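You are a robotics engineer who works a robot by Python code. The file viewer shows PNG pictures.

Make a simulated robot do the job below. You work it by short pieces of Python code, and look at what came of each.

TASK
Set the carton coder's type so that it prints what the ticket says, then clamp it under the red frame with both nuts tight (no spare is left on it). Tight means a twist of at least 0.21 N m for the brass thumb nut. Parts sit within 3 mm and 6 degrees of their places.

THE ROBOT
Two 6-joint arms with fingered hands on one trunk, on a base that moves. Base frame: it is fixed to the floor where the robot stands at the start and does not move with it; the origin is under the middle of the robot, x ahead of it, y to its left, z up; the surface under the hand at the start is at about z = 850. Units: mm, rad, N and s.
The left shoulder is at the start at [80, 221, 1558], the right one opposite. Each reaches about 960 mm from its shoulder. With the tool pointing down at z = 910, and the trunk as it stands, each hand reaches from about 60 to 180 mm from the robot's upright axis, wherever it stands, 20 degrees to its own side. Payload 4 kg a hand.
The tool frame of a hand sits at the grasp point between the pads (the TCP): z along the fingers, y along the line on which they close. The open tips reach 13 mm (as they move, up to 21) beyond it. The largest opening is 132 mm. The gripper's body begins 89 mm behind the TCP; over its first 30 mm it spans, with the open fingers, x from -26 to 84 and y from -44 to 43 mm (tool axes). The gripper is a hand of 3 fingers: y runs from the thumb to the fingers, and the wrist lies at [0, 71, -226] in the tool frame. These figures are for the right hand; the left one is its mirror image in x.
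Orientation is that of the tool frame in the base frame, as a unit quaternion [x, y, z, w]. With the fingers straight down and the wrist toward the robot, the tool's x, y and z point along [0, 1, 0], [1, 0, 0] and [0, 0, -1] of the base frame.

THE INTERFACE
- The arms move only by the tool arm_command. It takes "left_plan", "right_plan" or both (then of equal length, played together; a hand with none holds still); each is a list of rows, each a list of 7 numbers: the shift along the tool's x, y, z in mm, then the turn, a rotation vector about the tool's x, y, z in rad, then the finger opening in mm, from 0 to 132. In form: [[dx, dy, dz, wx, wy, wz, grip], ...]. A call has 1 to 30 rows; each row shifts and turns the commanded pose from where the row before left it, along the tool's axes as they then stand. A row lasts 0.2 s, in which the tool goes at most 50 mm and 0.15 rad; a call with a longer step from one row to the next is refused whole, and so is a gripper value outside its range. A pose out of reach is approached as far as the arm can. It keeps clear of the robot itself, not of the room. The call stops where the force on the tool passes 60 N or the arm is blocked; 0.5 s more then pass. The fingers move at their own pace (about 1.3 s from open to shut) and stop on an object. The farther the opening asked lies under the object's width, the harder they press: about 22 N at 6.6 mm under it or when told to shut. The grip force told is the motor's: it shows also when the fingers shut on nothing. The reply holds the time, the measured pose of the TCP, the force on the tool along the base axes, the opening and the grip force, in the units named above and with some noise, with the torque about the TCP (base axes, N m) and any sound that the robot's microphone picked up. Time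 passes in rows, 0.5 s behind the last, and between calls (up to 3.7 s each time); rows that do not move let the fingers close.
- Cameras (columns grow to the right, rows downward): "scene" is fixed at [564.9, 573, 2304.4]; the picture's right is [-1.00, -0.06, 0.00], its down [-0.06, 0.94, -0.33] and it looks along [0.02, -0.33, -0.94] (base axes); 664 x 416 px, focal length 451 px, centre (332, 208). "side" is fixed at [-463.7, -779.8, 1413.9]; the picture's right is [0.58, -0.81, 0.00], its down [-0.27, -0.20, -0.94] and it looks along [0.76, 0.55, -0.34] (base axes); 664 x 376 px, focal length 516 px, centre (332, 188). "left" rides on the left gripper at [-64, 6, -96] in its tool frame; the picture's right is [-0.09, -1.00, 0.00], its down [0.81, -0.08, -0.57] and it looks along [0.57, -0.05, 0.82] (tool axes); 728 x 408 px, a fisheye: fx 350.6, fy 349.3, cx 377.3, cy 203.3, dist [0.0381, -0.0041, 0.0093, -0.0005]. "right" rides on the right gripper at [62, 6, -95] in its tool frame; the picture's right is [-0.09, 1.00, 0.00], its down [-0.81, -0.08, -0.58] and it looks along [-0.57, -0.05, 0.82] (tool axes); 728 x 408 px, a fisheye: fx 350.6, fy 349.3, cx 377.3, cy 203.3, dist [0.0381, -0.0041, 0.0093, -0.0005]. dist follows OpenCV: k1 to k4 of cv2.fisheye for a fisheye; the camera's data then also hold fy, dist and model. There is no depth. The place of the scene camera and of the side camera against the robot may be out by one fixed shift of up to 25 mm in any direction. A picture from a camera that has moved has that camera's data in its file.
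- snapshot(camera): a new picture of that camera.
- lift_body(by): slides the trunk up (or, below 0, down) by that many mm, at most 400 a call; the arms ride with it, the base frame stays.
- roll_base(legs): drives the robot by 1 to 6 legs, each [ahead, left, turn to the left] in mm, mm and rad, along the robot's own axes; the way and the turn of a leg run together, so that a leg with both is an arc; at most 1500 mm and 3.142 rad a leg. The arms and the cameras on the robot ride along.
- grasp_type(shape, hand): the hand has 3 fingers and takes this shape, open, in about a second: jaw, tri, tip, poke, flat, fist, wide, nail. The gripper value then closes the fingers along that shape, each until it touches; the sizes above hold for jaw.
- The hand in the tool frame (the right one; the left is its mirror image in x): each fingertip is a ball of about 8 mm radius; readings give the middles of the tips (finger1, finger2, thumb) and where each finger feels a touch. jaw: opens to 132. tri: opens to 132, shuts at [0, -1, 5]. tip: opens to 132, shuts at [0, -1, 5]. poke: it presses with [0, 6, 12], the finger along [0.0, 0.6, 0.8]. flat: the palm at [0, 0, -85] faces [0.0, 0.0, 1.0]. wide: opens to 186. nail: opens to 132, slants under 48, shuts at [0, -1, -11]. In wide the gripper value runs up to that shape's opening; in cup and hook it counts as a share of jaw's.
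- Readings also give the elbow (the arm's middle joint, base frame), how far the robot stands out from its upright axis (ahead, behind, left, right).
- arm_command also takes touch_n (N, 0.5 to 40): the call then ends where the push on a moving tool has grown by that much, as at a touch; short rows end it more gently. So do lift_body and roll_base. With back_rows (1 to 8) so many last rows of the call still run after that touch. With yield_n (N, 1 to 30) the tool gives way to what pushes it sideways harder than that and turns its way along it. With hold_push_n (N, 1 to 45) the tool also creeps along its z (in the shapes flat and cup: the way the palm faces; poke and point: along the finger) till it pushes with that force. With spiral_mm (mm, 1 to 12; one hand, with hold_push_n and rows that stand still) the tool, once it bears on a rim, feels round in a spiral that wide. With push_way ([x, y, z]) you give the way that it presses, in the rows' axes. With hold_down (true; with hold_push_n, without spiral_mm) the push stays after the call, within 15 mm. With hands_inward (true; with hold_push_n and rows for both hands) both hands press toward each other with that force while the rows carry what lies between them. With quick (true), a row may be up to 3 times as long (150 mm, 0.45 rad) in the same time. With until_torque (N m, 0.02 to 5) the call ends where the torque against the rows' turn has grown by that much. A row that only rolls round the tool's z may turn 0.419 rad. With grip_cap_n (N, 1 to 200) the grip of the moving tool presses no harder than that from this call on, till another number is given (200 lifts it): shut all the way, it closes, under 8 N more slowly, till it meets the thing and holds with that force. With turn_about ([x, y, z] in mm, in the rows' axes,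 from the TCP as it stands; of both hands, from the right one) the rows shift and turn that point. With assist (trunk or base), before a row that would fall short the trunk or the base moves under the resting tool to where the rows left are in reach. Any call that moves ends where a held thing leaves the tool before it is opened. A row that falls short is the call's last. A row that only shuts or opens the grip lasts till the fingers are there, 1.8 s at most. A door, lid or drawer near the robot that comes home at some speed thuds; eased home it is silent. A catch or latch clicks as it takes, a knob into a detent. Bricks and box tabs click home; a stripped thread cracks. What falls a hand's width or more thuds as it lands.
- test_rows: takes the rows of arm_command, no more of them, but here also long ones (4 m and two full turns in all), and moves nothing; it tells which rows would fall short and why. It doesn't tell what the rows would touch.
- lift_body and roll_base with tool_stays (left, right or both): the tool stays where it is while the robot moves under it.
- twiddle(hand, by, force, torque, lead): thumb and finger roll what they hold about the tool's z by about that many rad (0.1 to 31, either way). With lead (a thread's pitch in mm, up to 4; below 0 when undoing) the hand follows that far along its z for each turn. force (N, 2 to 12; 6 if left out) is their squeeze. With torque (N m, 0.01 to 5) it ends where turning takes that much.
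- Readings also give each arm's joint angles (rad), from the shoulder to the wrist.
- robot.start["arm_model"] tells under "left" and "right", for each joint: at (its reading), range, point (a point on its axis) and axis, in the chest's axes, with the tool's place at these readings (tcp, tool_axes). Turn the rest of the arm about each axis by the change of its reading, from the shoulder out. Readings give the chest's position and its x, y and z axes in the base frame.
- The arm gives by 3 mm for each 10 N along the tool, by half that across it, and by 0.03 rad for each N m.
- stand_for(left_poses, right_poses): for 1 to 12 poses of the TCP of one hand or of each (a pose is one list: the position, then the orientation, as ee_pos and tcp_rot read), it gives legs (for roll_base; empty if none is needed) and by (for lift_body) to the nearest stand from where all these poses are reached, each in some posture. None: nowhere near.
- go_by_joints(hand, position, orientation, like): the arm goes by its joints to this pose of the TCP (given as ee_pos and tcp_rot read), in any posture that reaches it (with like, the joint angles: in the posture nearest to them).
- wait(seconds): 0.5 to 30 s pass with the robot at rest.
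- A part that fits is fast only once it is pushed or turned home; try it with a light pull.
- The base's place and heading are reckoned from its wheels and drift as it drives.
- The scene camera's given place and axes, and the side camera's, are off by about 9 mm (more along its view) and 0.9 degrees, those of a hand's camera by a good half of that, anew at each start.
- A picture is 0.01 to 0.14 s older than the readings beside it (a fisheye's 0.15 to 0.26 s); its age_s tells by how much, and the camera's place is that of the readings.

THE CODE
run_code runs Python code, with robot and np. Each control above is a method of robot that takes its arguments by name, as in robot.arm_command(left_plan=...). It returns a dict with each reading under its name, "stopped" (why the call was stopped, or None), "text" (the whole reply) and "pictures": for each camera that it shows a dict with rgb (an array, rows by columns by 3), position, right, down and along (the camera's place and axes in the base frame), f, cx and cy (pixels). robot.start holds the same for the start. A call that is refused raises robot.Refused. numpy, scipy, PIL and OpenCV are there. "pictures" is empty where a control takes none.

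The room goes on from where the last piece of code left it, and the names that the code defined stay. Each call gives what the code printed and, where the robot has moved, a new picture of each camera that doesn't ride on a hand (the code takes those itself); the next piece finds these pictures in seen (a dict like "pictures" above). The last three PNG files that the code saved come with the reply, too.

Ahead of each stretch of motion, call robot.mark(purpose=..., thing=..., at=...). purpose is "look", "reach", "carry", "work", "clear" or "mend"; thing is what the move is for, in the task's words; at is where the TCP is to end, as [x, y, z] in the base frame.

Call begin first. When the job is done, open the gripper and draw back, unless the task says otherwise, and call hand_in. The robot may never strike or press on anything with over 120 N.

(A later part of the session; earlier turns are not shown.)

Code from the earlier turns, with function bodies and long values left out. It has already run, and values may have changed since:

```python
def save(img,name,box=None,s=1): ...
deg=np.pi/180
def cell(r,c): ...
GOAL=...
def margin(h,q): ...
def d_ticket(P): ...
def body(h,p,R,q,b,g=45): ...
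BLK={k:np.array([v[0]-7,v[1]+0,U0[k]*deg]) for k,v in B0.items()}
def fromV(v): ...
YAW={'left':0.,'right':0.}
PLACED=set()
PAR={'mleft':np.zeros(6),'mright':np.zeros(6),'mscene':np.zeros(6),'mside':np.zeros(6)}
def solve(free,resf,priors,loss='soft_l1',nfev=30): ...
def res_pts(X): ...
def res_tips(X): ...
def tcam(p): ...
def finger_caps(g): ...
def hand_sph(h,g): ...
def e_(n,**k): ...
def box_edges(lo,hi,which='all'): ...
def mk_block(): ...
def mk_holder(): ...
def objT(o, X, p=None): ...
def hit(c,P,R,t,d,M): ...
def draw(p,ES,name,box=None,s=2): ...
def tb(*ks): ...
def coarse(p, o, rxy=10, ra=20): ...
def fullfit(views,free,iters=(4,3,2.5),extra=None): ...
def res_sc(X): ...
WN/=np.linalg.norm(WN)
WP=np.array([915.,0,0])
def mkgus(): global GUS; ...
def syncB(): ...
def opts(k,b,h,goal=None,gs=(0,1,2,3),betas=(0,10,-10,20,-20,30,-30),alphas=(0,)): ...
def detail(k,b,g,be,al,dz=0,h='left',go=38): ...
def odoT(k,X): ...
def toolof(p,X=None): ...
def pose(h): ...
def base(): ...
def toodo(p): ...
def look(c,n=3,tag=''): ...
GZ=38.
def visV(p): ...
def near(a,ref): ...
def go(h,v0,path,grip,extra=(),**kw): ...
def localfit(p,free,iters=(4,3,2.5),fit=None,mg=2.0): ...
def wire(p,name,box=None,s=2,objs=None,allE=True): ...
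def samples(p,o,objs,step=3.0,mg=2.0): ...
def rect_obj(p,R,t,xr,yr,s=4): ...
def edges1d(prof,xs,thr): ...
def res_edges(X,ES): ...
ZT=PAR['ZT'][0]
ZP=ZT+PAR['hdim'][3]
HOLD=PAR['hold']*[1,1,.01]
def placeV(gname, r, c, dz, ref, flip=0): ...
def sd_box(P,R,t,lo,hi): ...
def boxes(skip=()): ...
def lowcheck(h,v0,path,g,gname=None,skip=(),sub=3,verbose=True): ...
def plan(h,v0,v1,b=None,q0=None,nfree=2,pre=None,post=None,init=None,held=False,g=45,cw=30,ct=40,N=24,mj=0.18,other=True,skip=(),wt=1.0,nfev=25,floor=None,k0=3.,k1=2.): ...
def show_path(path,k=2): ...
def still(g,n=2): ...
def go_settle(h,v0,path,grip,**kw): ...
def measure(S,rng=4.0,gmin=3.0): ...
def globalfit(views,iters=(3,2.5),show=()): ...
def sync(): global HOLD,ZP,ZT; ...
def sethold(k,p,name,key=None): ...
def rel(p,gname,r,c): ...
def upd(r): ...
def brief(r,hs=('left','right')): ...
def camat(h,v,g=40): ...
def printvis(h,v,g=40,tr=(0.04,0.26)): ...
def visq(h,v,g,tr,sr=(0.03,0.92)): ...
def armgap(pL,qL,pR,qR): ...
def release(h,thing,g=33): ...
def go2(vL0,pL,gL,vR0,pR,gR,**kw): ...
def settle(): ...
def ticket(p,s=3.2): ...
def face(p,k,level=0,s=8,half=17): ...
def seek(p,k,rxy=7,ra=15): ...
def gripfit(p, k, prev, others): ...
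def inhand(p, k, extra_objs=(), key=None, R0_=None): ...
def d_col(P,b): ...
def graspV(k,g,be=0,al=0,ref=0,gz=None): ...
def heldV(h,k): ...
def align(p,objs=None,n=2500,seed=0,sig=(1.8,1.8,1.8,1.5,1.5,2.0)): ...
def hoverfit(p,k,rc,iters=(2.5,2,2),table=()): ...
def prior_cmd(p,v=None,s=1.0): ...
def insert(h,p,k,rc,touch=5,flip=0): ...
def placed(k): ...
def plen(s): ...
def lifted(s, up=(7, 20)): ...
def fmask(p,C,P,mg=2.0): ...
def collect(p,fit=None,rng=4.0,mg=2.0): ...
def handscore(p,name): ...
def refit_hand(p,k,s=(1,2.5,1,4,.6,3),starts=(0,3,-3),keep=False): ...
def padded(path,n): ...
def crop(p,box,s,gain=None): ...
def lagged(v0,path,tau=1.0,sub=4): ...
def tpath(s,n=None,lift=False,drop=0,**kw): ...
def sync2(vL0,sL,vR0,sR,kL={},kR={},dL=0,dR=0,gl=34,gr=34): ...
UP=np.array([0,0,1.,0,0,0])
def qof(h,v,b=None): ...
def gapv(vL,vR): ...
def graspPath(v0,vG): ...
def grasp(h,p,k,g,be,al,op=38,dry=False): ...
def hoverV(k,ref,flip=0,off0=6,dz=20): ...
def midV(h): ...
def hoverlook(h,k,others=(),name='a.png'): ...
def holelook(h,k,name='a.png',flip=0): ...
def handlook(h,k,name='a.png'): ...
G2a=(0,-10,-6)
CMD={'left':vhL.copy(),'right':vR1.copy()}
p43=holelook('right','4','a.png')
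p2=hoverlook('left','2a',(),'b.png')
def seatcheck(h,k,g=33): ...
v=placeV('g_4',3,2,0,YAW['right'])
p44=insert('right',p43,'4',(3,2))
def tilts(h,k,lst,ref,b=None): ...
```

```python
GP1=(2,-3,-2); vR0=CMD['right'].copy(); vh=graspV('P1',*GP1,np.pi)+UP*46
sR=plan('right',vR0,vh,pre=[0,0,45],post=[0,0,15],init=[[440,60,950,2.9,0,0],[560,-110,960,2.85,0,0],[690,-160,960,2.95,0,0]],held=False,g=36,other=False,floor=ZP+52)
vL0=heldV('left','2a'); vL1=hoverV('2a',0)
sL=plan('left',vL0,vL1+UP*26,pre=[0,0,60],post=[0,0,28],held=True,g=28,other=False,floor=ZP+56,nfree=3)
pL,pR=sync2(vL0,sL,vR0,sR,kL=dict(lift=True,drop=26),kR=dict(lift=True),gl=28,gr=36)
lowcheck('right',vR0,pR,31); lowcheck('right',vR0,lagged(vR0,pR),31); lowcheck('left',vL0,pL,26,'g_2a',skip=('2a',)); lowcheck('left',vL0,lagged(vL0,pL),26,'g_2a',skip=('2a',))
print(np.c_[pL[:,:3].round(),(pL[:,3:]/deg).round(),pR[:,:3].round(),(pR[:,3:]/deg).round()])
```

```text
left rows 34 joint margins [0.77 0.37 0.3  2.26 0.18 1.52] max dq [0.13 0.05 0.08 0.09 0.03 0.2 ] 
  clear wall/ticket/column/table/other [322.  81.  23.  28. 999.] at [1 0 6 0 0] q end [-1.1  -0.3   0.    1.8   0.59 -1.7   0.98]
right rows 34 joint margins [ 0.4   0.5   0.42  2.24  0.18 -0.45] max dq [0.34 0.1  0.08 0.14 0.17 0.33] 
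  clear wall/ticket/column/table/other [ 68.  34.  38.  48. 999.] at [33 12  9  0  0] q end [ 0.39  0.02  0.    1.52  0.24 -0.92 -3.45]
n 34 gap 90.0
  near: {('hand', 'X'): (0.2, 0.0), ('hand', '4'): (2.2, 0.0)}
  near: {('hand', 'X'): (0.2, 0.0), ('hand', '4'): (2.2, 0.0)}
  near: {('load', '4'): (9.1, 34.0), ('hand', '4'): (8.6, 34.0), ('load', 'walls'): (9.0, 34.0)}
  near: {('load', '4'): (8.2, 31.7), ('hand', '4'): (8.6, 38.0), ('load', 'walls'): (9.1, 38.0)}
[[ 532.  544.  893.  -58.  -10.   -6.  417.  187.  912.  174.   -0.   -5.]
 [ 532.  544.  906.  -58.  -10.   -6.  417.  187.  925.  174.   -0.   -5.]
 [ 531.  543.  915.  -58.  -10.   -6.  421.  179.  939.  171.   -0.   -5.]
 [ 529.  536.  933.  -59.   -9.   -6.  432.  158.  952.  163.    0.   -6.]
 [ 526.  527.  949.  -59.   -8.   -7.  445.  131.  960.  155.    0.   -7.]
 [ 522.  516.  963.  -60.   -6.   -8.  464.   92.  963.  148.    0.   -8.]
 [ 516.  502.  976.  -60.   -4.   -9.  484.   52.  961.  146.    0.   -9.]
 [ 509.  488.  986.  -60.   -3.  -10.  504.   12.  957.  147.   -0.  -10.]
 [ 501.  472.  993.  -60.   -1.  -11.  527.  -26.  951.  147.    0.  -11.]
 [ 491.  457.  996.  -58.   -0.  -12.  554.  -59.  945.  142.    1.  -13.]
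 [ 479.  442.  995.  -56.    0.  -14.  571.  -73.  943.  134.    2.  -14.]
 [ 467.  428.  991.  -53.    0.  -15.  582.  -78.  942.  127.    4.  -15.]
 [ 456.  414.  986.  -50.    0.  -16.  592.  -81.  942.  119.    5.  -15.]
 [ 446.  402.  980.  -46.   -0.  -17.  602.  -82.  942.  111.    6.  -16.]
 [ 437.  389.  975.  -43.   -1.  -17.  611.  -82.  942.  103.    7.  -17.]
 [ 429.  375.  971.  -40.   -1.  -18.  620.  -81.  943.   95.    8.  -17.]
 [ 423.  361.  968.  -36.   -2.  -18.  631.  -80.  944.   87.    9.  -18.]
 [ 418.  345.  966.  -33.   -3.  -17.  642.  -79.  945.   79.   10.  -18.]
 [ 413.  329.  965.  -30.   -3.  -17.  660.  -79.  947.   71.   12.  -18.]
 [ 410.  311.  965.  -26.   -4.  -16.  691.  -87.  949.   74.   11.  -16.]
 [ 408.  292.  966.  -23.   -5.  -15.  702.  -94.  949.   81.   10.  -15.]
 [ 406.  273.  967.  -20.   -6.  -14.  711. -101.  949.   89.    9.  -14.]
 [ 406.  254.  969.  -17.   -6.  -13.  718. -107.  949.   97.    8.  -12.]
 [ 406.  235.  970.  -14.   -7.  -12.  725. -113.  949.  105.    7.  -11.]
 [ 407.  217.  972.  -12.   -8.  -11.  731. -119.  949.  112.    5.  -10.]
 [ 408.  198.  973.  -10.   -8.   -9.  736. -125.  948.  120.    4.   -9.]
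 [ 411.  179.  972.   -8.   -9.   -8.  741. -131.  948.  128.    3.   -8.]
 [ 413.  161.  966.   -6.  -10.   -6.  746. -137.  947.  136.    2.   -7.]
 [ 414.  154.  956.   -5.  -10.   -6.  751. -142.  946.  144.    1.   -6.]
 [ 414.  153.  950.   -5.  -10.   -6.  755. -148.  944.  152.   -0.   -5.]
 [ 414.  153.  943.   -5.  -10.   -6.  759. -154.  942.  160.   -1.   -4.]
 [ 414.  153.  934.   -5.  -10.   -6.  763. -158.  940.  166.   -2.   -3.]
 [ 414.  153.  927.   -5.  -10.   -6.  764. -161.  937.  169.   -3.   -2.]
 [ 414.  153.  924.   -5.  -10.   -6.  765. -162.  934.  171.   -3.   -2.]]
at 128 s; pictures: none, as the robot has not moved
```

```python
def qsgn(h,k,g,be,al,b=None,dz=0):
    q=qof(h,graspV(k,g,be,al)+UP*dz,b)
    return None if q is None else (round(float(q[6]),2),round(float(q[5]),2),round(float(margin(h,q).min()),2))
for k in ['P1','O','T']:
    print(k,(PAR['b_'+k]/[1,1,100*deg]).round())
    for al in (0,8,-8):
        print('  al',al,[ (be,qsgn('right',k,2,be,al)) for be in (-10,0,10,15,20,25,30)])
```

```text
P1 [ 765. -162.   -9.]
  al 0 [(-10, (2.66, -0.8, 0.35)), (0, (2.82, -0.73, 0.19)), (10, (3.02, -0.68, -0.01)), (15, (-0.01, 0.67, -0.02)), (20, (0.1, 0.67, 0.15)), (25, (-2.92, -0.68, 0.08)), (30, (-2.81, -0.7, 0.19))]
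  al 8 [(-10, (2.52, -0.67, 0.48)), (0, (2.7, -0.58, 0.3)), (10, (2.96, -0.51, 0.04)), (15, (-0.03, 0.5, -0.03)), (20, (0.13, 0.5, 0.18)), (25, (-2.86, -0.52, 0.15)), (30, (-2.72, -0.55, 0.28))]
  al -8 [(-10, (2.73, -0.92, 0.27)), (0, (2.88, -0.87, 0.12)), (10, (3.05, -0.83, -0.05)), (15, (0.0, 0.82, -0.01)), (20, (0.1, 0.82, 0.13)), (25, (-2.95, -0.82, 0.05)), (30, (-2.85, -0.84, 0.15))]
O [ 572. -188.  -35.]
  al 0 [(-10, (2.77, -0.73, 0.23)), (0, (3.09, -0.67, -0.09)), (10, (-2.86, -0.7, 0.15)), (15, (-2.72, -0.75, 0.28)), (20, (-2.61, -0.82, 0.39)), (25, (-2.53, -0.89, 0.47)), (30, (-2.47, -0.96, 0.54))]
  al 8 [(-10, (2.6, -0.55, 0.4)), (0, (3.06, -0.46, -0.06)), (10, (-2.72, -0.52, 0.29)), (15, (-2.54, -0.59, 0.46)), (20, (-2.43, -0.68, 0.57)), (25, (-2.35, -0.77, 0.65)), (30, (-2.3, -0.86, 0.7))]
  al -8 [(-10, (2.86, -0.89, 0.14)), (0, (3.1, -0.85, -0.1)), (10, (-2.93, -0.87, 0.07)), (15, (-2.82, -0.91, 0.19)), (20, (-2.72, -0.95, 0.28)), (25, (-2.64, -1.01, 0.36)), (30, (-2.57, -1.06, 0.43))]
T [ 595. -100.  -46.]
  al 0 [(-10, (-2.45, -0.64, 0.55)), (0, (-2.25, -0.84, 0.72)), (10, (-2.17, -1.03, 0.79)), (15, (-2.15, -1.12, 0.83)), (20, (-2.15, -1.2, 0.81)), (25, (-2.15, -1.28, 0.73)), (30, (-2.15, -1.34, 0.66))]
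  al 8 [(-10, (-2.08, -0.53, 0.62)), (0, (-1.97, -0.78, 0.67)), (10, (-1.97, -0.99, 0.75)), (15, (-1.98, -1.09, 0.79)), (20, (-1.99, -1.17, 0.83)), (25, (-2.01, -1.24, 0.76)), (30, (-2.03, -1.31, 0.7))]
  al -8 [(-10, (-2.66, -0.79, 0.34)), (0, (-2.45, -0.94, 0.55)), (10, (-2.33, -1.1, 0.67)), (15, (-2.3, -1.18, 0.71)), (20, (-2.27, -1.25, 0.73)), (25, (-2.25, -1.32, 0.69)), (30, (-2.24, -1.38, 0.63))]
at 128 s; pictures: none, as the robot has not moved
```

```python
tilts('right','O',[(2,15,0),(2,12,0),(2,10,4),(2,12,4),(2,15,-4),(2,18,-4),(2,15,-8),(2,20,-8)],np.pi)
tilts('right','T',[(2,0,0),(2,0,-4),(2,-5,0),(2,5,0),(2,5,-4),(2,-5,-4)],np.pi)
print(GZ)
```

```text
2 15 0 yaw 145.0 [(0.28, 5, 259, 69), (0.19, 5, 259, 71), (0.57, 4, 340, 60), (0.46, 4, 340, 87)] {} {'X': -1.8, 'L': 3.6}
2 12 0 yaw 145.0 [(0.2, 5, 260, 78), (0.13, 5, 260, 82), (0.61, 4, 340, 60), (0.5, 4, 340, 86)] {} {'X': -1.0, 'L': 3.7}
2 10 4 yaw 145.0 [(0.2, 5, 264, 88), (0.12, 5, 264, 90), (0.64, 4, 343, 61), (0.54, 4, 343, 92)] {} {'X': -3.3, 'L': 3.2}
2 12 4 yaw 145.0 [(0.27, 5, 263, 82), (0.17, 5, 263, 83), (0.61, 4, 343, 61), (0.51, 4, 343, 93)] {} {'X': -3.7, 'L': 3.2}
2 15 -4 yaw 145.0 [(0.23, 5, 253, 67), (0.15, 5, 253, 71), (0.56, 4, 337, 58), (0.45, 4, 337, 81)] {} {'X': -0.0, 'L': 4.0}
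2 18 -4 yaw 145.0 [(0.29, 5, 249, 58), (0.2, 5, 249, 60), (0.52, 4, 337, 58), (0.41, 4, 337, 82)] {} {'X': -0.6, 'L': 4.0}
2 15 -8 yaw 145.0 [(0.19, 5, 245, 69), (0.12, 5, 245, 75), (0.56, 4, 334, 57), (0.44, 4, 334, 75)] {} {'X': 1.3, 'L': 4.3}
2 20 -8 yaw 145.0 [(0.28, 5, 239, 53), (0.2, 5, 239, 55), (0.49, 4, 334, 56), (0.37, 4, 334, 78)] {} {'X': 0.8, 'L': 4.4}
2 0 0 yaw 134.0 [(0.72, 1, 257, 39), (0.61, 2, 257, 47), (0.76, 0, 340, 63), (0.64, 2, 340, 84)] {} {'X': 2.2}
2 0 -4 yaw 134.0 [(0.65, 5, 255, 35), (0.58, 5, 255, 46), (0.78, 4, 337, 61), (0.64, 2, 337, 78)] {} {'X': 3.4}
2 -5 0 yaw 134.0 [(0.67, 5, 260, 57), (0.6, 2, 260, 64), (0.77, 2, 340, 62), (0.61, 2, 340, 84)] {} {'X': 0.9}
2 5 0 yaw 134.0 [(0.76, 1, 254, 22), (0.64, 2, 254, 30), (0.69, 4, 340, 62), (0.58, 4, 340, 85)] {} {'X': 2.6}
2 5 -4 yaw 134.0 [(0.71, 5, 248, 17), (0.63, 5, 248, 29), (0.69, 4, 337, 61), (0.57, 4, 337, 79)] {} {'X': 3.7}
2 -5 -4 yaw 134.0 [(0.56, 5, 257, 54), (0.5, 5, 257, 63), (0.77, 2, 337, 61), (0.61, 2, 337, 78)] {} {'X': 2.1}
38.0
at 128 s; pictures: none, as the robot has not moved
```

```python
GT=(2,0,-3); vh=graspV('T',*GT,np.pi)+UP*46
sR=plan('right',vR0,vh,pre=[0,0,45],post=[0,0,15],held=False,g=36,other=False,floor=ZP+52)
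sL=plan('left',vL0,vL1+UP*26,pre=[0,0,60],post=[0,0,28],held=True,g=28,other=False,floor=ZP+56,nfree=3)
pL,pR=sync2(vL0,sL,vR0,sR,kL=dict(lift=True,drop=26),kR=dict(lift=True),gl=28,gr=36)
lowcheck('right',vR0,pR,31); lowcheck('right',vR0,lagged(vR0,pR),31); lowcheck('left',vL0,pL,26,'g_2a',skip=('2a',)); lowcheck('left',vL0,lagged(vL0,pL),26,'g_2a',skip=('2a',))
print(np.c_[pL[:,:3].round(),(pL[:,3:]/deg).round(),pR[:,:3].round(),(pR[:,3:]/deg).round()])
```

```text
left rows 19 joint margins [0.77 0.37 0.31 2.26 0.18 1.52] max dq [0.3  0.12 0.18 0.2  0.05 0.44] 
  clear wall/ticket/column/table/other [322.  81.  25.  28. 999.] at [1 0 3 0 0] q end [-1.1  -0.3   0.    1.8   0.59 -1.7   0.98]
right rows 19 joint margins [0.4  0.51 0.5  2.23 0.51 0.6 ] max dq [0.15 0.04 0.05 0.03 0.07 0.1 ] 
  clear wall/ticket/column/table/other [256.  41.  33.  48. 999.] at [18 13 18  0  0] q end [ 0.19 -0.44  0.    1.93 -0.42 -0.99 -2.4 ]
n 19 gap 88.0
every row is in reach
left 
  near: {('hand', 'X'): (0.2, 0.0), ('hand', '4'): (2.2, 0.0)}
  near: {('hand', 'X'): (0.2, 0.0), ('hand', '4'): (2.2, 0.0)}
  near: {('load', '4'): (9.1, 19.0), ('hand', '4'): (8.6, 19.0), ('load', 'walls'): (9.0, 19.0)}
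  near: {('load', '4'): (6.4, 16.7), ('hand', '4'): (8.6, 23.0), ('load', 'walls'): (9.1, 23.0)}
[[ 532.  544.  893.  -58.  -10.   -6.  417.  187.  912.  174.   -0.   -5.]
 [ 532.  544.  906.  -58.  -10.   -6.  417.  187.  925.  174.   -0.   -5.]
 [ 530.  539.  927.  -58.   -9.   -6.  421.  182.  934.  173.   -0.   -5.]
 [ 522.  516.  963.  -60.   -6.   -8.  432.  164.  943.  171.   -0.   -4.]
 [ 507.  484.  988.  -60.   -2.  -10.  444.  144.  947.  168.   -0.   -4.]
 [ 484.  448.  996.  -57.    0.  -13.  456.  124.  947.  165.   -0.   -4.]
 [ 457.  416.  986.  -50.    0.  -16.  469.  104.  945.  163.   -0.   -4.]
 [ 436.  387.  974.  -42.   -1.  -18.  481.   85.  943.  160.   -0.   -4.]
 [ 420.  354.  967.  -35.   -2.  -18.  493.   65.  940.  157.   -0.   -3.]
 [ 411.  315.  965.  -27.   -4.  -16.  505.   45.  938.  154.   -0.   -3.]
 [ 406.  272.  967.  -20.   -6.  -14.  517.   26.  935.  152.   -0.   -3.]
 [ 406.  228.  971.  -13.   -7.  -11.  530.    6.  934.  149.   -0.   -3.]
 [ 410.  185.  972.   -8.   -9.   -8.  542.  -14.  934.  146.   -0.   -3.]
 [ 413.  158.  963.   -5.  -10.   -6.  554.  -34.  936.  143.   -0.   -3.]
 [ 414.  153.  950.   -5.  -10.   -6.  566.  -54.  938.  141.   -0.   -3.]
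 [ 414.  153.  943.   -5.  -10.   -6.  578.  -73.  941.  138.   -0.   -3.]
 [ 414.  153.  934.   -5.  -10.   -6.  588.  -88.  941.  136.   -0.   -3.]
 [ 414.  153.  927.   -5.  -10.   -6.  593.  -98.  939.  134.   -0.   -3.]
 [ 414.  153.  924.   -5.  -10.   -6.  595. -100.  934.  134.    0.   -3.]]
at 128 s; pictures: scene, side
```

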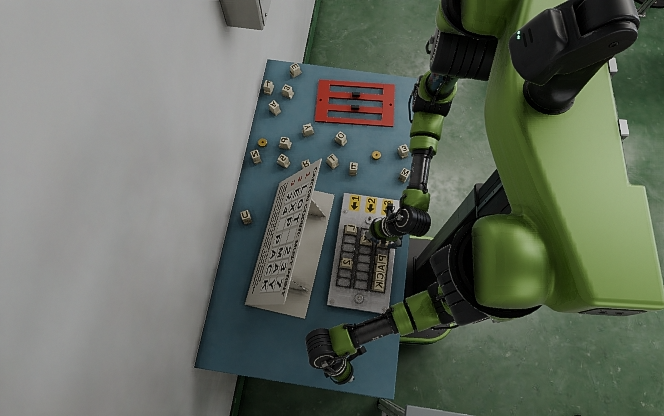

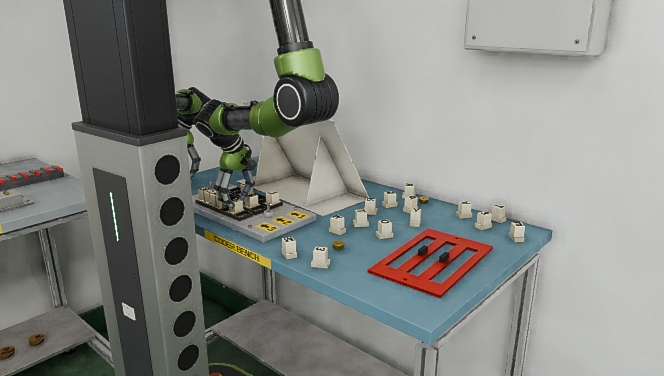

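```python
r=release('right','type block 4',31)
robot.mark(purpose='carry',thing='type block 2',at=toodo(vL1))
r=go2(vL0,pL,12,vR0,pR,np.r_[31,31,31,np.full(len(pR)-3,38)]); brief(r,['left','right']); settle()
CMD={'left':vL1.copy(),'right':vh.copy()}
p23=holelook('left','2a','a.png')
pT=hoverlook('right','T',(),'b.png')
grasp('right',pT,'T',*GT,dry=True); seatcheck('left','2a',31)
```

```text
t 132.5 stopped None chest z 1584.4
  left [413.4 152.  925.5] [ -5.  -10.2  -5.8] F [0.1, -0.7, -0.9] M [-0.01, 0.0, 0.0] w 24.4 gf 11.7 q [-1.098, -0.298, 0.0, 1.798, 0.592, -1.686, 0.974] touch [[-12.0, 14.3, 4.4], [11.9, 14.0, 3.8], [-0.1, -12.8, 4.1]]
  right [597.7 -99.8 934.1] [134.5   0.2  -3.5] F [-0.9, -0.9, -0.1] M [-0.02, -0.01, -0.01] w 38.8 gf 0.1 q [0.192, -0.422, 0.0, 1.916, -0.415, -0.99, -2.405] touch None
    left reading - commanded [-0.8 -1.2  2. ] [ 0.  -0.2 -0.1]
   align (array([ 0.3, -0.4, -1.3,  0.7, -0.9,  0.3]), 15.9)
   ['hold 164/256 0.32', 'b_K 7/7 0.25', 'b_P2 67/93 0.45', 'b_L 60/81 0.39', 'b_C 22/28 0.27', 'b_4 69/88 0.42', 'b_A2 33/54 0.40', 'g_2a 270/322 0.30']
   view [ 0.1 -0.1 -1.8  0.2 -2.7 -0.5] hand [ 0.58 -0.67  5.64 -0.92 -0.11  0.14] block vs pocket (array([-0.5 , -6.97, 16.75]), array([-0.23, -0.95,  0.36]))
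    right reading - commanded [2.9 0.6 0.2] [ 0.3  0.3 -0.6]
   T score 0.74 shift [3.  0.5 0. ]
    ('b', 'b_T', 0) 122 / 123 median px 0.25 inl 0.87
   T [ 597.  -100.   -79.7] view [ 0.9 -0.2  1.   0.5 -1.7 -0.6]
   to grasp [ -0.5  -0.8 -44.7] [ 0.  -0.   0.4]
right rows 5 joint margins [1.68 0.72 0.66 2.4  1.03 0.61] max dq [0.   0.01 0.05 0.01 0.04 0.02] 
  clear wall/ticket/column/table/other [253.  34.  34.  24. 106.] at [0 2 0 4 4] q end [ 0.19 -0.41  0.    1.78 -0.46 -0.87 -2.33]
  near: {('hand', 'T'): (5.2, 3.7)}
   at the seat {('hand', 'X'): (1.7, 1.0), ('hand', '4'): (3.4, 1.0), ('hand', 'walls'): (10.5, 1.0)}
at 133 s; pictures: scene, side, a.png, b.png
```

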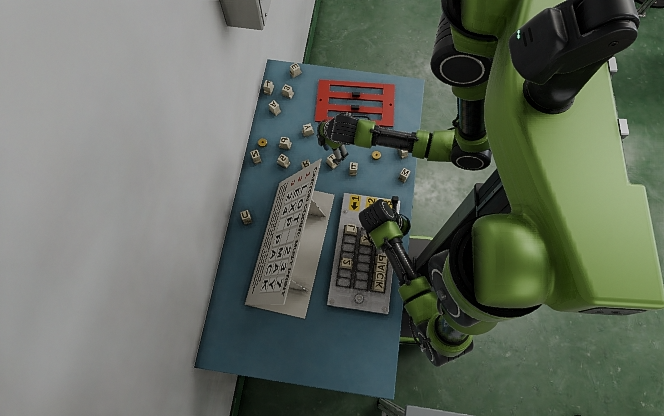

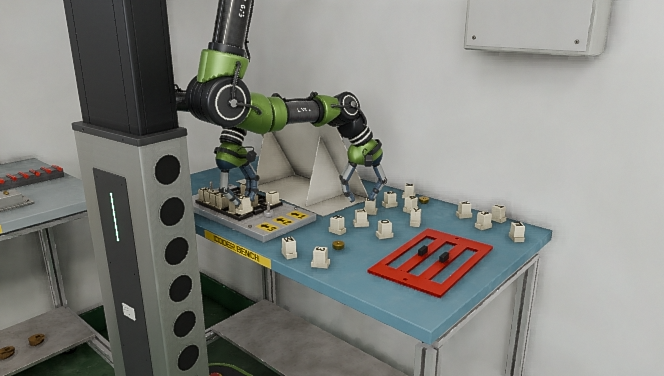

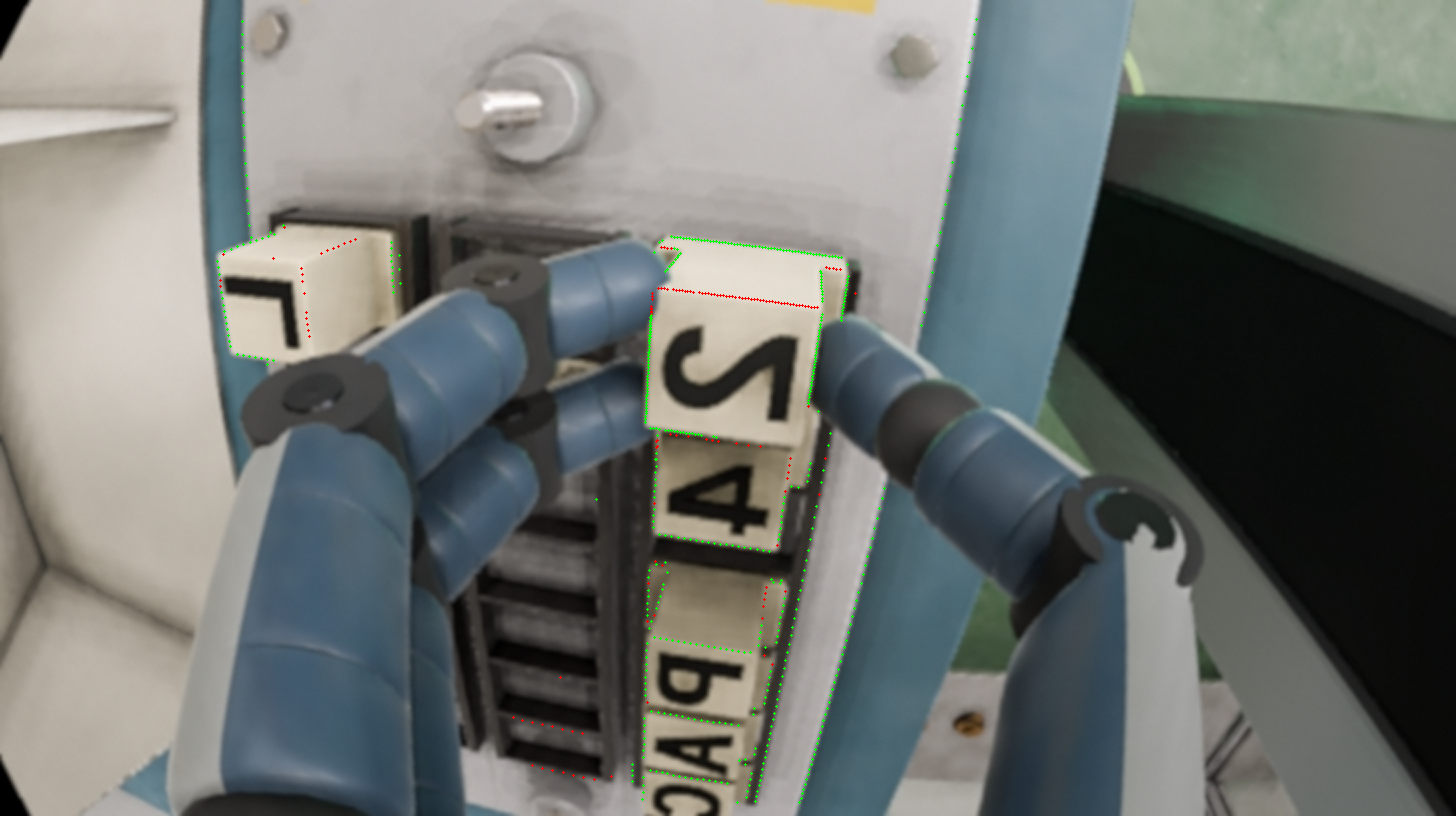

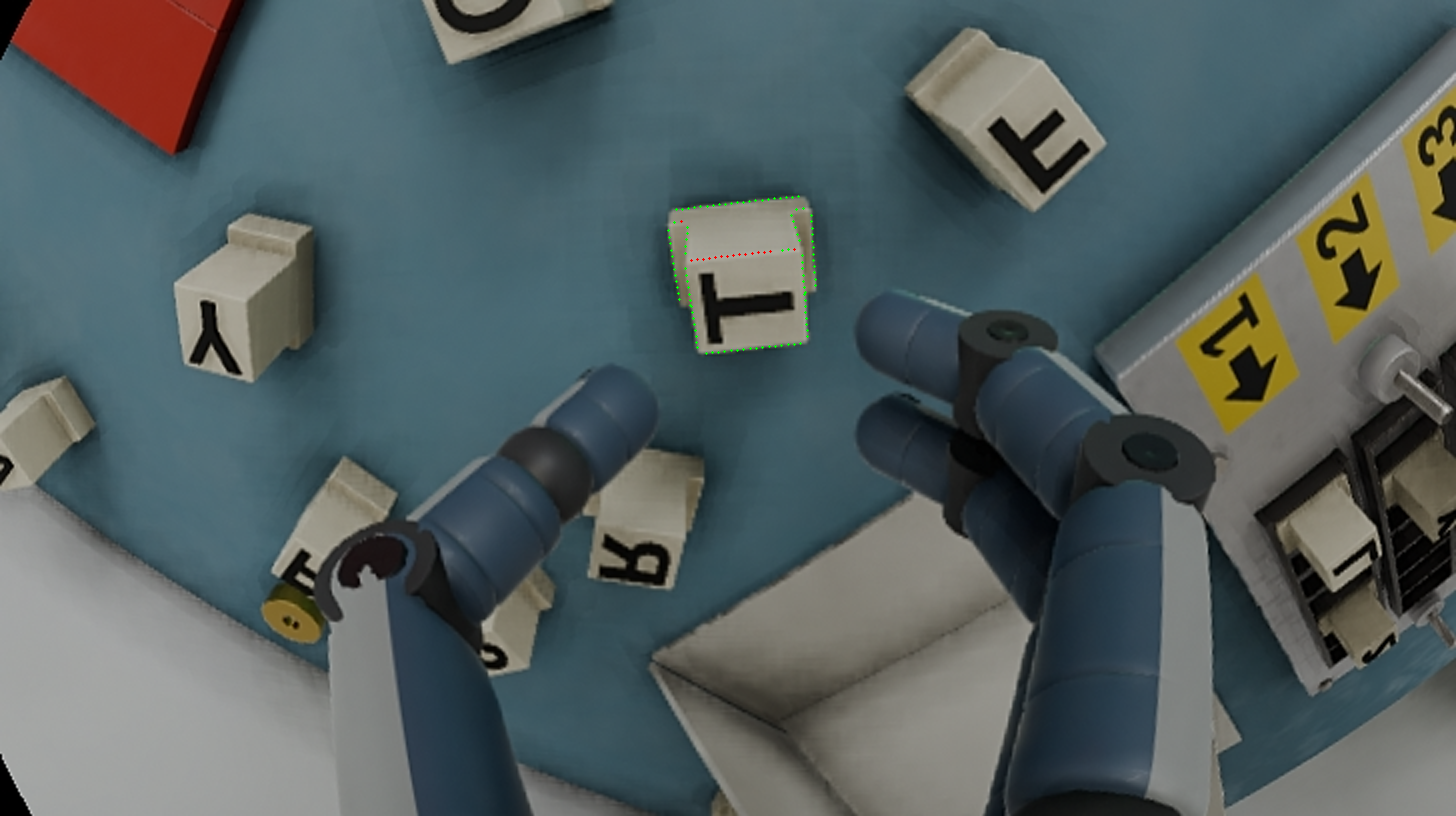

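```python
p24=insert('left',p23,'2a',(3,1)); save(crop(p24,(200,0,600,300),3),'b.png')
r=grasp('right',pT,'T',*GT); pT2=handlook('right','T')
```

```text
correction [ 1.73  6.69 -2.75] [-0.19  0.24  0.96]
t 135.0 stopped None chest z 1584.4
  left [416.4 159.8 907.7] [-5.3 -9.6 -4.8] F [0.2, -0.7, -0.3] M [-0.02, 0.02, -0.02] w 24.5 gf 11.9 q [-1.07, -0.293, 0.0, 1.742, 0.595, -1.677, 0.923] touch [[-10.8, 13.5, 4.4], [11.6, 14.8, 4.6], [0.5, -12.9, 4.2]]
   after: z reading over seat 3.5 block vs pocket (array([-0.32,  0.51,  1.94]), array([-0.01,  0.81, -0.05])) px 0.51
   to grasp [ -0.5  -0.8 -44.7] [ 0.  -0.   0.4]
t 137.5 stopped None chest z 1584.4
  right [ 596.8 -100.5  888.9] [134.5   0.3  -3.6] F [-0.26, 0.27, -0.01] M [-0.02, 0.01, 0.02] w 25.5 gf 11.8 q [0.194, -0.394, 0.0, 1.763, -0.456, -0.874, -2.339] touch [[12.3, 14.0, 5.1], [-10.1, 12.9, 4.1], [0.3, -12.3, 4.2]]
    ('g', 'g_T') 291 / 299 median px 0.27 inl 0.79
   in hand T [-0.29 -0.47  6.45  1.59  0.43  0.41] from [0.   0.15 7.37]
at 137 s; pictures: scene, side, b.png, a.png
```

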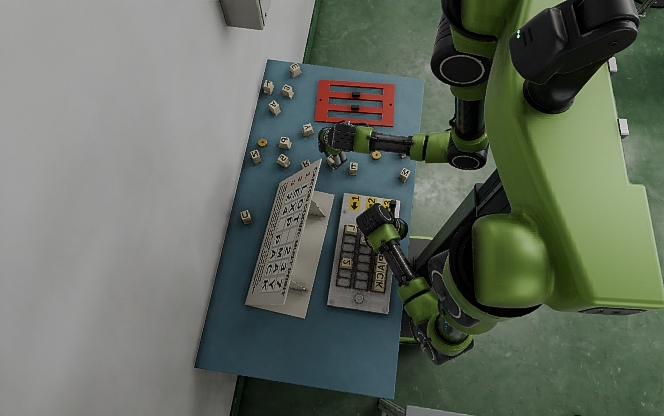

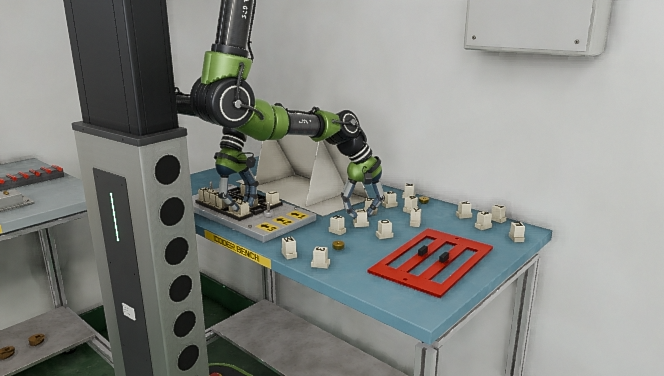

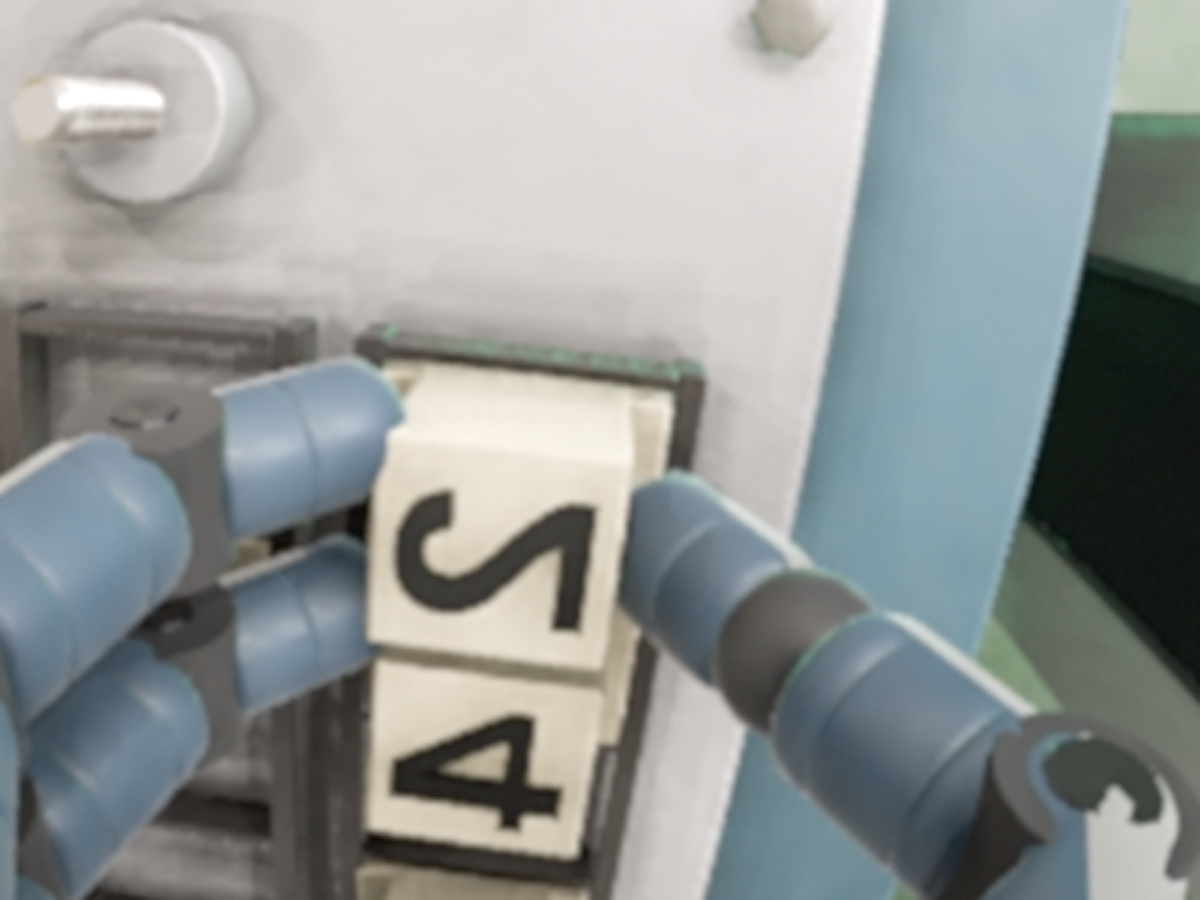

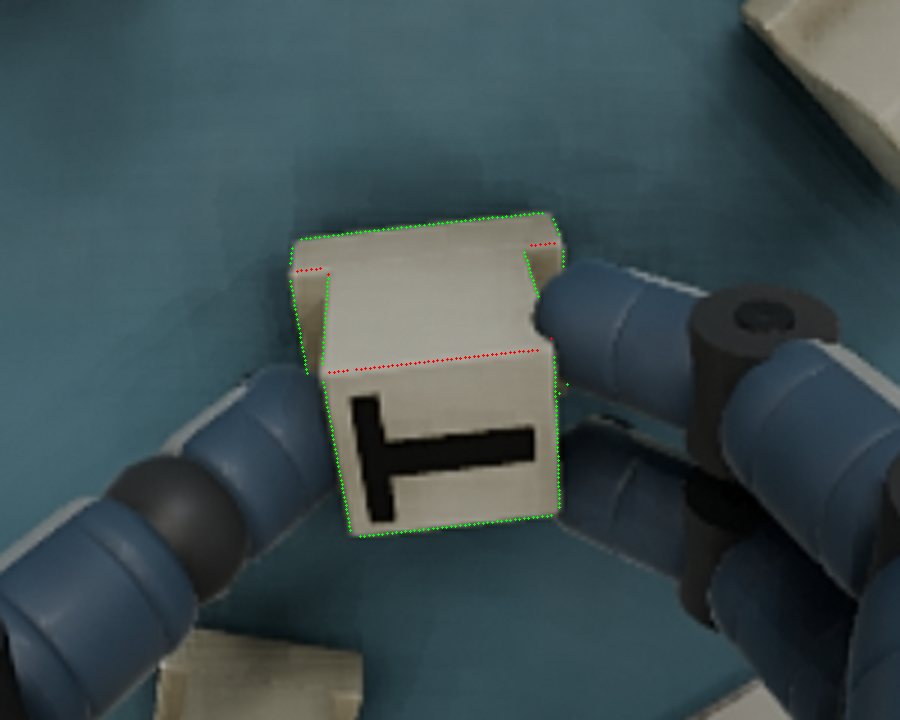

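```python
placed('2a'); syncB()
REM=['3','7','A1','E','P1','O','Y','M']
def evpose(h,v,b,g=38):
    m=9;cw=999;ct=999;cc=999; q6=None
    for dz in (0,50):
        w=v+UP*dz; q=qof(h,w,b)
        if q is None: return None
        mm=margin(h,q); mm[2]=min(mm[2],q[3]-.33); m=min(m,mm.min(),abs(q[5])-.05); P,r=body(h,*fromV(w),q,b,g)
        cw=min(cw,((WP-P)@WN-r).min()); ct=min(ct,(d_ticket(P)-r).min()); cc=min(cc,(d_col(P,b)-r).min()); q6=q[6]
    return m,cw,ct,cc,q6
def bestopt(k,b,h='right',gs=(0,2),bes=range(-30,31,5),als=(-8,-4,0,4,8),top=1):
    out=[]
    for g in gs:
      for be in bes:
        for al in als:
          for sym in ((0,2) if k=='O' else (0,)):
            v=graspV(k,g+sym,be,al); e1=evpose(h,v,b)
            if e1 is None: continue
            e2=evpose(h,np.r_[cell(*GOAL[k])+[0,0,v[2]-ZT],HOLD[2]+g*np.pi/2,be*deg,al*deg],b,31)
            if e2 is None: continue
            s=min(e1[0]*150,e2[0]*150,e1[1]+(15 if k=='7' else 0),e1[2],e2[2],e1[3],e2[3],30)-abs(be)*(0.5 if k in('E','P1','Y','M','O') else .1)-abs(al)*(0.8 if k in('E','P1','Y','M') else .3)-abs(e1[4]-e2[4])*1.5
            out.append((round(s),g,sym,be,al,round(float(e1[0]),2),round(float(e2[0]),2),int(e1[1]),int(min(e1[2],e2[2])),int(min(e1[3],e2[3])),round(float(e1[4]),1),round(float(e2[4]),1)))
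    return sorted(out,reverse=True)[:top]
import time
for b in ([230,-30,0,-25],[260,-30,0,-50],[260,0,0,-25],[230,0,0,-50]):
    t0=time.time(); print(b)
    for k in REM: print('  ',k,bestopt(k,b,gs=(1,3) if k=='A1' else (0,2),bes=range(-30,31,10) if k in('7','A1','3') else (-10,0,10),als=(-6,0,6) if k in ('7','A1','3','O') else (0,)))
    print(time.time()-t0)
```

```text
[230, -30, 0, -25]
   3 [(25, 2, 0, 0, 0, 0.3, 0.46, 462, 70, 103, 1.5, -1.7)]
   7 [(21, 2, 0, -10, 0, 0.48, 0.51, 7, 71, 102, -1.4, -1.6)]
   A1 [(20, 3, 0, -20, -6, 0.19, 0.25, 35, 39, 116, -0.7, 2.8)]
   E [(25, 2, 0, 0, 0, 0.58, 0.38, 50, 107, 74, 1.9, -1.8)]
   P1 [(29, 2, 0, 0, 0, 0.32, 0.4, 69, 106, 73, -2.7, -1.7)]
   O [(30, 2, 0, 0, 0, 0.49, 0.47, 266, 64, 84, -2.0, -1.8)]
   Y [(23, 2, 0, 0, 0, 0.24, 0.25, 145, 116, 87, 2.8, -1.6)]
   M [(24, 0, 0, 0, 0, 0.34, 0.23, 471, 50, 74, -2.6, 1.3)]
0.6488652229309082
[260, -30, 0, -50]
   3 [(25, 2, 0, 0, 0, 0.2, 0.46, 459, 70, 91, 1.7, -1.7)]
   7 [(21, 2, 0, -10, 0, 0.4, 0.52, 7, 71, 93, -1.4, -1.6)]
   A1 [(7, 3, 0, -20, -6, 0.11, 0.15, 35, 38, 114, -0.8, 2.9)]
   E [(25, 2, 0, 0, 0, 0.48, 0.27, 50, 107, 70, 1.9, -1.8)]
   P1 [(29, 2, 0, 0, 0, 0.32, 0.3, 69, 106, 64, -2.7, -1.7)]
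   O [(30, 2, 0, 0, 0, 0.37, 0.37, 266, 64, 76, -2.0, -1.8)]
   Y [(23, 2, 0, 0, 0, 0.22, 0.42, 145, 116, 72, 2.8, -1.6)]
   M [(12, 0, 0, 0, 0, 0.12, 0.18, 406, 49, 46, -2.4, 1.4)]
0.6318628787994385
[260, 0, 0, -25]
   3 [(24, 2, 0, 0, 0, 0.19, 0.49, 462, 70, 89, 1.2, -1.7)]
   7 [(21, 2, 0, -10, 0, 0.5, 0.53, 7, 71, 89, -1.4, -1.6)]
   A1 [(19, 3, 0, -20, -6, 0.21, 0.19, 35, 38, 115, -0.8, 2.8)]
   E [(25, 2, 0, 0, 0, 0.51, 0.32, 50, 107, 84, 1.8, -1.7)]
   P1 [(28, 2, 0, 0, 0, 0.25, 0.34, 69, 106, 65, -2.7, -1.7)]
   O [(30, 2, 0, 0, 0, 0.42, 0.42, 266, 64, 79, -2.0, -1.8)]
   Y [(24, 2, 0, 0, 0, 0.36, 0.42, 145, 116, 67, 2.6, -1.6)]
   M [(9, 0, 0, -10, 0, 0.22, 0.14, 454, 51, 90, -2.8, 1.4)]
0.6231136322021484
[230, 0, 0, -50]
   3 [(25, 2, 0, 0, 0, 0.21, 0.47, 462, 70, 73, 1.2, -1.8)]
   7 [(21, 2, 0, -10, 0, 0.46, 0.59, 7, 71, 100, -1.4, -1.7)]
   A1 [(17, 3, 0, -20, -6, 0.17, 0.21, 35, 39, 118, -0.8, 2.8)]
   E [(24, 2, 0, 0, 0, 0.5, 0.32, 50, 107, 83, 1.9, -1.8)]
   P1 [(29, 2, 0, 0, 0, 0.22, 0.33, 69, 106, 71, -2.8, -1.8)]
   O [(30, 2, 0, 0, 0, 0.4, 0.41, 266, 64, 84, -2.1, -1.9)]
   Y [(23, 2, 0, 0, 0, 0.32, 0.44, 145, 116, 86, 2.7, -1.7)]
   M [(11, 0, 0, 0, 0, 0.23, 0.11, 471, 49, 79, -2.7, 1.4)]
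0.6859147548675537
at 137 s; pictures: none, as the robot has not moved
```

```python
for b in ([230,-30,0,-25],[260,-30,0,-50],[260,0,0,-25],[260,40,0,-25],[280,60,0,-50],[280,0,0,-80],base()):
    print(np.round(b),bestopt('A1',b,gs=(0,),bes=(-10,-5,0,5,10),als=(-4,0,4),top=2),bestopt('A1',b,gs=(2,),bes=(-10,-5,0,5,10),als=(-4,0,4),top=1))
b=base()
for h in ('left','right'):
    for k in ['M','Y','3']: print(h,k,bestopt(k,b,h,gs=(0,2),bes=(-10,-5,0,5,10),als=(-3,0,3),top=2))
b=[230,-30,0,-25]
for k in ['M','3']: print('left at new stand',k,bestopt(k,b,'left',gs=(0,2),bes=(-10,-5,0,5,10),als=(-3,0,3),top=2))
v=graspV('A1',0,0,0); print(evpose('right',v,b),lowcheck('right',v+UP*10,v[None],38,skip=('A1',),verbose=False))
for k in BLK: 
    if k not in PLACED: print(k,(PAR['b_'+k]/[1,1,100*deg]).round(),end='; ')
```

```text
[230 -30   0 -25] [(10, 0, 0, 0, 0, 0.67, 0.24, 15, 52, 113, -2.3, 1.3), (8, 0, 0, 5, 4, 0.72, 0.3, 15, 36, 115, -2.3, 1.2)] [(-14, 2, 0, 5, -4, -0.03, 0.34, -8, 111, 96, 0.6, -1.7)]
[260 -30   0 -50] [(14, 0, 0, -5, 4, 0.68, 0.22, 20, 38, 111, -2.3, 1.4), (12, 0, 0, -5, 0, 0.63, 0.22, 17, 52, 109, -2.4, 1.4)] [(-25, 2, 0, 10, -4, -0.13, 0.33, 3, 111, 85, 0.6, -1.7)]
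[260   0   0 -25] [(14, 0, 0, -5, 4, 0.64, 0.21, 20, 38, 112, -2.4, 1.4), (14, 0, 0, -10, 0, 0.57, 0.2, 20, 53, 110, -2.4, 1.4)] [(-17, 2, 0, 10, -4, -0.08, 0.35, 2, 111, 83, 0.5, -1.7)]
[260  40   0 -25] [(12, 0, 0, -5, 4, 0.54, 0.13, 20, 37, 115, -2.5, 1.4), (11, 0, 0, 0, 4, 0.55, 0.15, 17, 36, 116, -2.5, 1.3)] [(-19, 2, 0, 10, -4, -0.09, 0.3, 0, 111, 78, 0.4, -1.8)]
[280  60   0 -50] [(9, 0, 0, 0, 0, 0.41, 0.1, 15, 51, 104, -2.6, 1.5), (8, 0, 0, 5, 4, 0.46, 0.13, 15, 35, 105, -2.5, 1.4)] [(-35, 2, 0, 10, -4, -0.19, 0.19, 0, 111, 69, 0.4, -1.8)]
[280   0   0 -80] [(11, 0, 0, 0, 4, 0.55, 0.12, 17, 36, 112, -2.4, 1.5), (9, 0, 0, 0, 0, 0.51, 0.12, 15, 51, 110, -2.5, 1.5)] [(-43, 2, 0, 10, -4, -0.25, 0.2, 3, 111, 74, 0.6, -1.8)]
[262. 204.  -0.  26.] [(7, 0, 0, 0, 0, 0.17, 0.08, 15, 52, 100, -2.8, 1.2), (6, 0, 0, 5, 4, 0.27, 0.09, 15, 36, 102, -2.7, 1.1)] []
left M [(23, 2, 0, 0, 0, 0.38, 0.49, 467, 113, 61, 2.5, -1.9), (21, 2, 0, 5, 0, 0.42, 0.48, 453, 113, 63, 2.5, -1.9)]
left Y []
left 3 [(-28, 0, 0, -10, -3, 0.08, -0.15, 482, 24, 22, -2.4, 0.4), (-30, 0, 0, -5, -3, 0.23, -0.16, 473, 22, 33, -2.5, 0.4)]
right M [(28, 2, 0, 0, 0, 0.23, 0.49, 477, 113, 105, -0.7, -1.7), (26, 2, 0, 5, 0, 0.28, 0.42, 462, 113, 97, -1.0, -1.7)]
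right Y [(25, 2, 0, 0, 0, 0.77, 0.47, 145, 116, 99, 2.0, -1.7), (22, 2, 0, 5, 0, 0.85, 0.41, 147, 116, 89, 2.0, -1.7)]
right 3 [(7, 0, 0, 5, -3, 0.33, 0.09, 485, 10, 39, 2.6, 1.0), (5, 0, 0, 0, -3, 0.11, 0.05, 461, 11, 90, 2.3, 1.1)]
left at new stand M [(-32, 2, 0, -10, -3, 0.43, 0.28, 488, 110, -24, 2.4, 2.6), (-45, 2, 0, -10, 0, 0.42, 0.28, 486, 112, -39, 2.4, 2.4)]
left at new stand 3 [(-49, 2, 0, -10, -3, -0.29, 0.35, 422, 68, -4, 0.2, 2.6), (-50, 2, 0, -5, -3, -0.3, 0.36, 439, 69, -14, 0.3, 2.5)]
(np.float64(0.6714271936471845), np.float64(15.037591710470927), np.float64(218.29239802350304), np.float64(146.70875194854548), np.float64(-2.3305428063528155)) {}
N [ 861. -104.  116.]; s5 [764. -94. -31.]; P1 [ 765. -162.   -9.]; Y [ 690. -214.   21.]; A1 [ 817. -298.  138.]; 7 [ 848. -383. -104.]; s8 [ 777. -370.  -25.]; E [ 755. -463.   38.]; T [ 597. -100.  -46.]; O [ 572. -188.  -35.]; F [522. -75.  88.]; M [ 350.  -63. -115.]; 3 [ 351. -152.  114.]; R [683. -74. 112.]; U [868. 116. 112.];
at 137 s; pictures: none, as the robot has not moved
```

```python
vL0=CMD['left'].copy(); vL0[2]-=1.5
vpark=np.array([345,775,1020,-5*deg,-5*deg,-15*deg]); q=qof('left',vpark); print(q.round(2),margin('left',q).round(2))
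sL=plan('left',vL0,vpark,pre=[0,0,50],post=None,init=[[420,300,970,-.1,-.1,-.3],[450,470,980,-.1,-.1,-.45],[420,650,1000,-.1,-.1,-.35]],held=False,g=34,other=False,floor=ZP+55)
vR0=heldV('right','T'); vR1=hoverV('T',np.pi)
sR=plan('right',vR0,vR1+UP*26,pre=[0,0,62],post=[0,0,28],init=[[530,-40,975,2.6,0,-.05],[505,110,975,2.9,0,-.05]],held=True,g=28,other=False,floor=ZP+56)
pL,pR=sync2(vL0,sL,vR0,sR,kL=dict(lift=True),kR=dict(lift=True,drop=26),gl=34,gr=28)
lowcheck('left',vL0,pL,31); lowcheck('left',vL0,lagged(vL0,pL),31); lowcheck('right',vR0,pR,26,'g_T',skip=('T',)); lowcheck('right',vR0,lagged(vR0,pR),26,'g_T',skip=('T',))
print(np.c_[pL[:,:3].round(),(pL[:,3:]/deg).round(),pR[:,:3].round(),(pR[:,3:]/deg).round()])
save(seen['side']['rgb'],'a.png',box=(0,60,330,376),s=3)
```

```text
[ 1.55 -0.03  0.    1.85 -0.46 -1.85 -1.77] [0.32 1.13 0.72 2.4  0.16 1.23]
left rows 19 joint margins [0.17 0.25 0.38 2.26 0.16 1.23] max dq [0.77 0.12 0.08 0.28 0.17 0.7 ] 
  clear wall/ticket/column/table/other [398. 123. -50.  45. 999.] at [3 0 8 0 0] q end [ 1.55 -0.03  0.    1.85 -0.46 -1.85 -1.77]
right rows 19 joint margins [0.81 0.47 0.32 2.26 0.64 0.58] max dq [0.21 0.07 0.12 0.06 0.07 0.14] 
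  clear wall/ticket/column/table/other [254.  34.  34.  30. 999.] at [0 0 2 0 0] q end [-1.06 -0.32  0.    1.83 -0.59 -1.27 -1.89]
n 19 gap 7.0
left hand would fall short: row 9, 10, 11, 12, 13, 14, 15, 16, 17, 18, 19 (row 9: the arm would meet the robot's body; short by 8.0 mm and 0.017 rad; another posture of the arm reaches the last pose; with assist the robot looks for a place from which the rows are in reach)
left 
  near: {('hand', 'X'): (0.9, 0.0), ('hand', '4'): (3.4, 1.0), ('hand', '2a'): (2.4, 0.0), ('hand', 'walls'): (9.0, 0.0)}
  near: {('hand', 'X'): (0.9, 0.0), ('hand', '4'): (3.4, 1.7), ('hand', '2a'): (2.4, 0.0), ('hand', 'walls'): (9.0, 0.0)}
  near: {('load', 'walls'): (9.0, 19.0)}
  near: {('load', 'walls'): (9.1, 23.0)}
[[ 415.  159.  910.   -5.  -10.   -5.  597. -100.  894.  134.    0.   -3.]
 [ 415.  159.  923.   -5.  -10.   -5.  597. -100.  907.  134.    0.   -3.]
 [ 420.  172.  938.   -6.  -11.   -5.  595.  -98.  923.  135.   -0.   -3.]
 [ 430.  213.  947.   -6.  -14.   -5.  583.  -86.  952.  137.   -1.   -3.]
 [ 432.  256.  945.   -6.  -14.   -7.  568.  -68.  975.  141.   -1.   -2.]
 [ 425.  299.  943.   -5.  -13.   -9.  552.  -44.  991.  145.   -2.   -2.]
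 [ 413.  341.  941.   -4.  -10.  -12.  539.  -15.  998.  150.   -2.   -1.]
 [ 400.  382.  942.   -3.   -7.  -15.  532.   17.  996.  154.   -2.   -1.]
 [ 386.  423.  945.   -2.   -5.  -17.  529.   50.  988.  158.   -1.   -1.]
 [ 372.  464.  949.   -1.   -3.  -18.  528.   82.  981.  162.   -1.   -2.]
 [ 360.  505.  956.   -0.   -2.  -20.  528.  115.  975.  165.   -1.   -2.]
 [ 348.  547.  963.   -0.   -2.  -20.  528.  148.  973.  169.   -0.   -3.]
 [ 339.  588.  972.   -0.   -2.  -21.  528.  181.  971.  172.   -0.   -3.]
 [ 332.  630.  981.   -0.   -2.  -20.  527.  200.  961.  174.   -0.   -4.]
 [ 328.  672.  992.   -1.   -3.  -20.  527.  204.  951.  175.   -0.   -4.]
 [ 329.  714. 1003.   -2.   -4.  -18.  527.  204.  944.  175.   -0.   -4.]
 [ 335.  745. 1011.   -3.   -4.  -17.  527.  204.  935.  175.   -0.   -4.]
 [ 341.  765. 1017.   -4.   -5.  -16.  527.  204.  928.  175.   -0.   -4.]
 [ 345.  775. 1020.   -5.   -5.  -15.  527.  204.  925.  175.   -0.   -4.]]
at 137 s; pictures: scene, side, a.png
```

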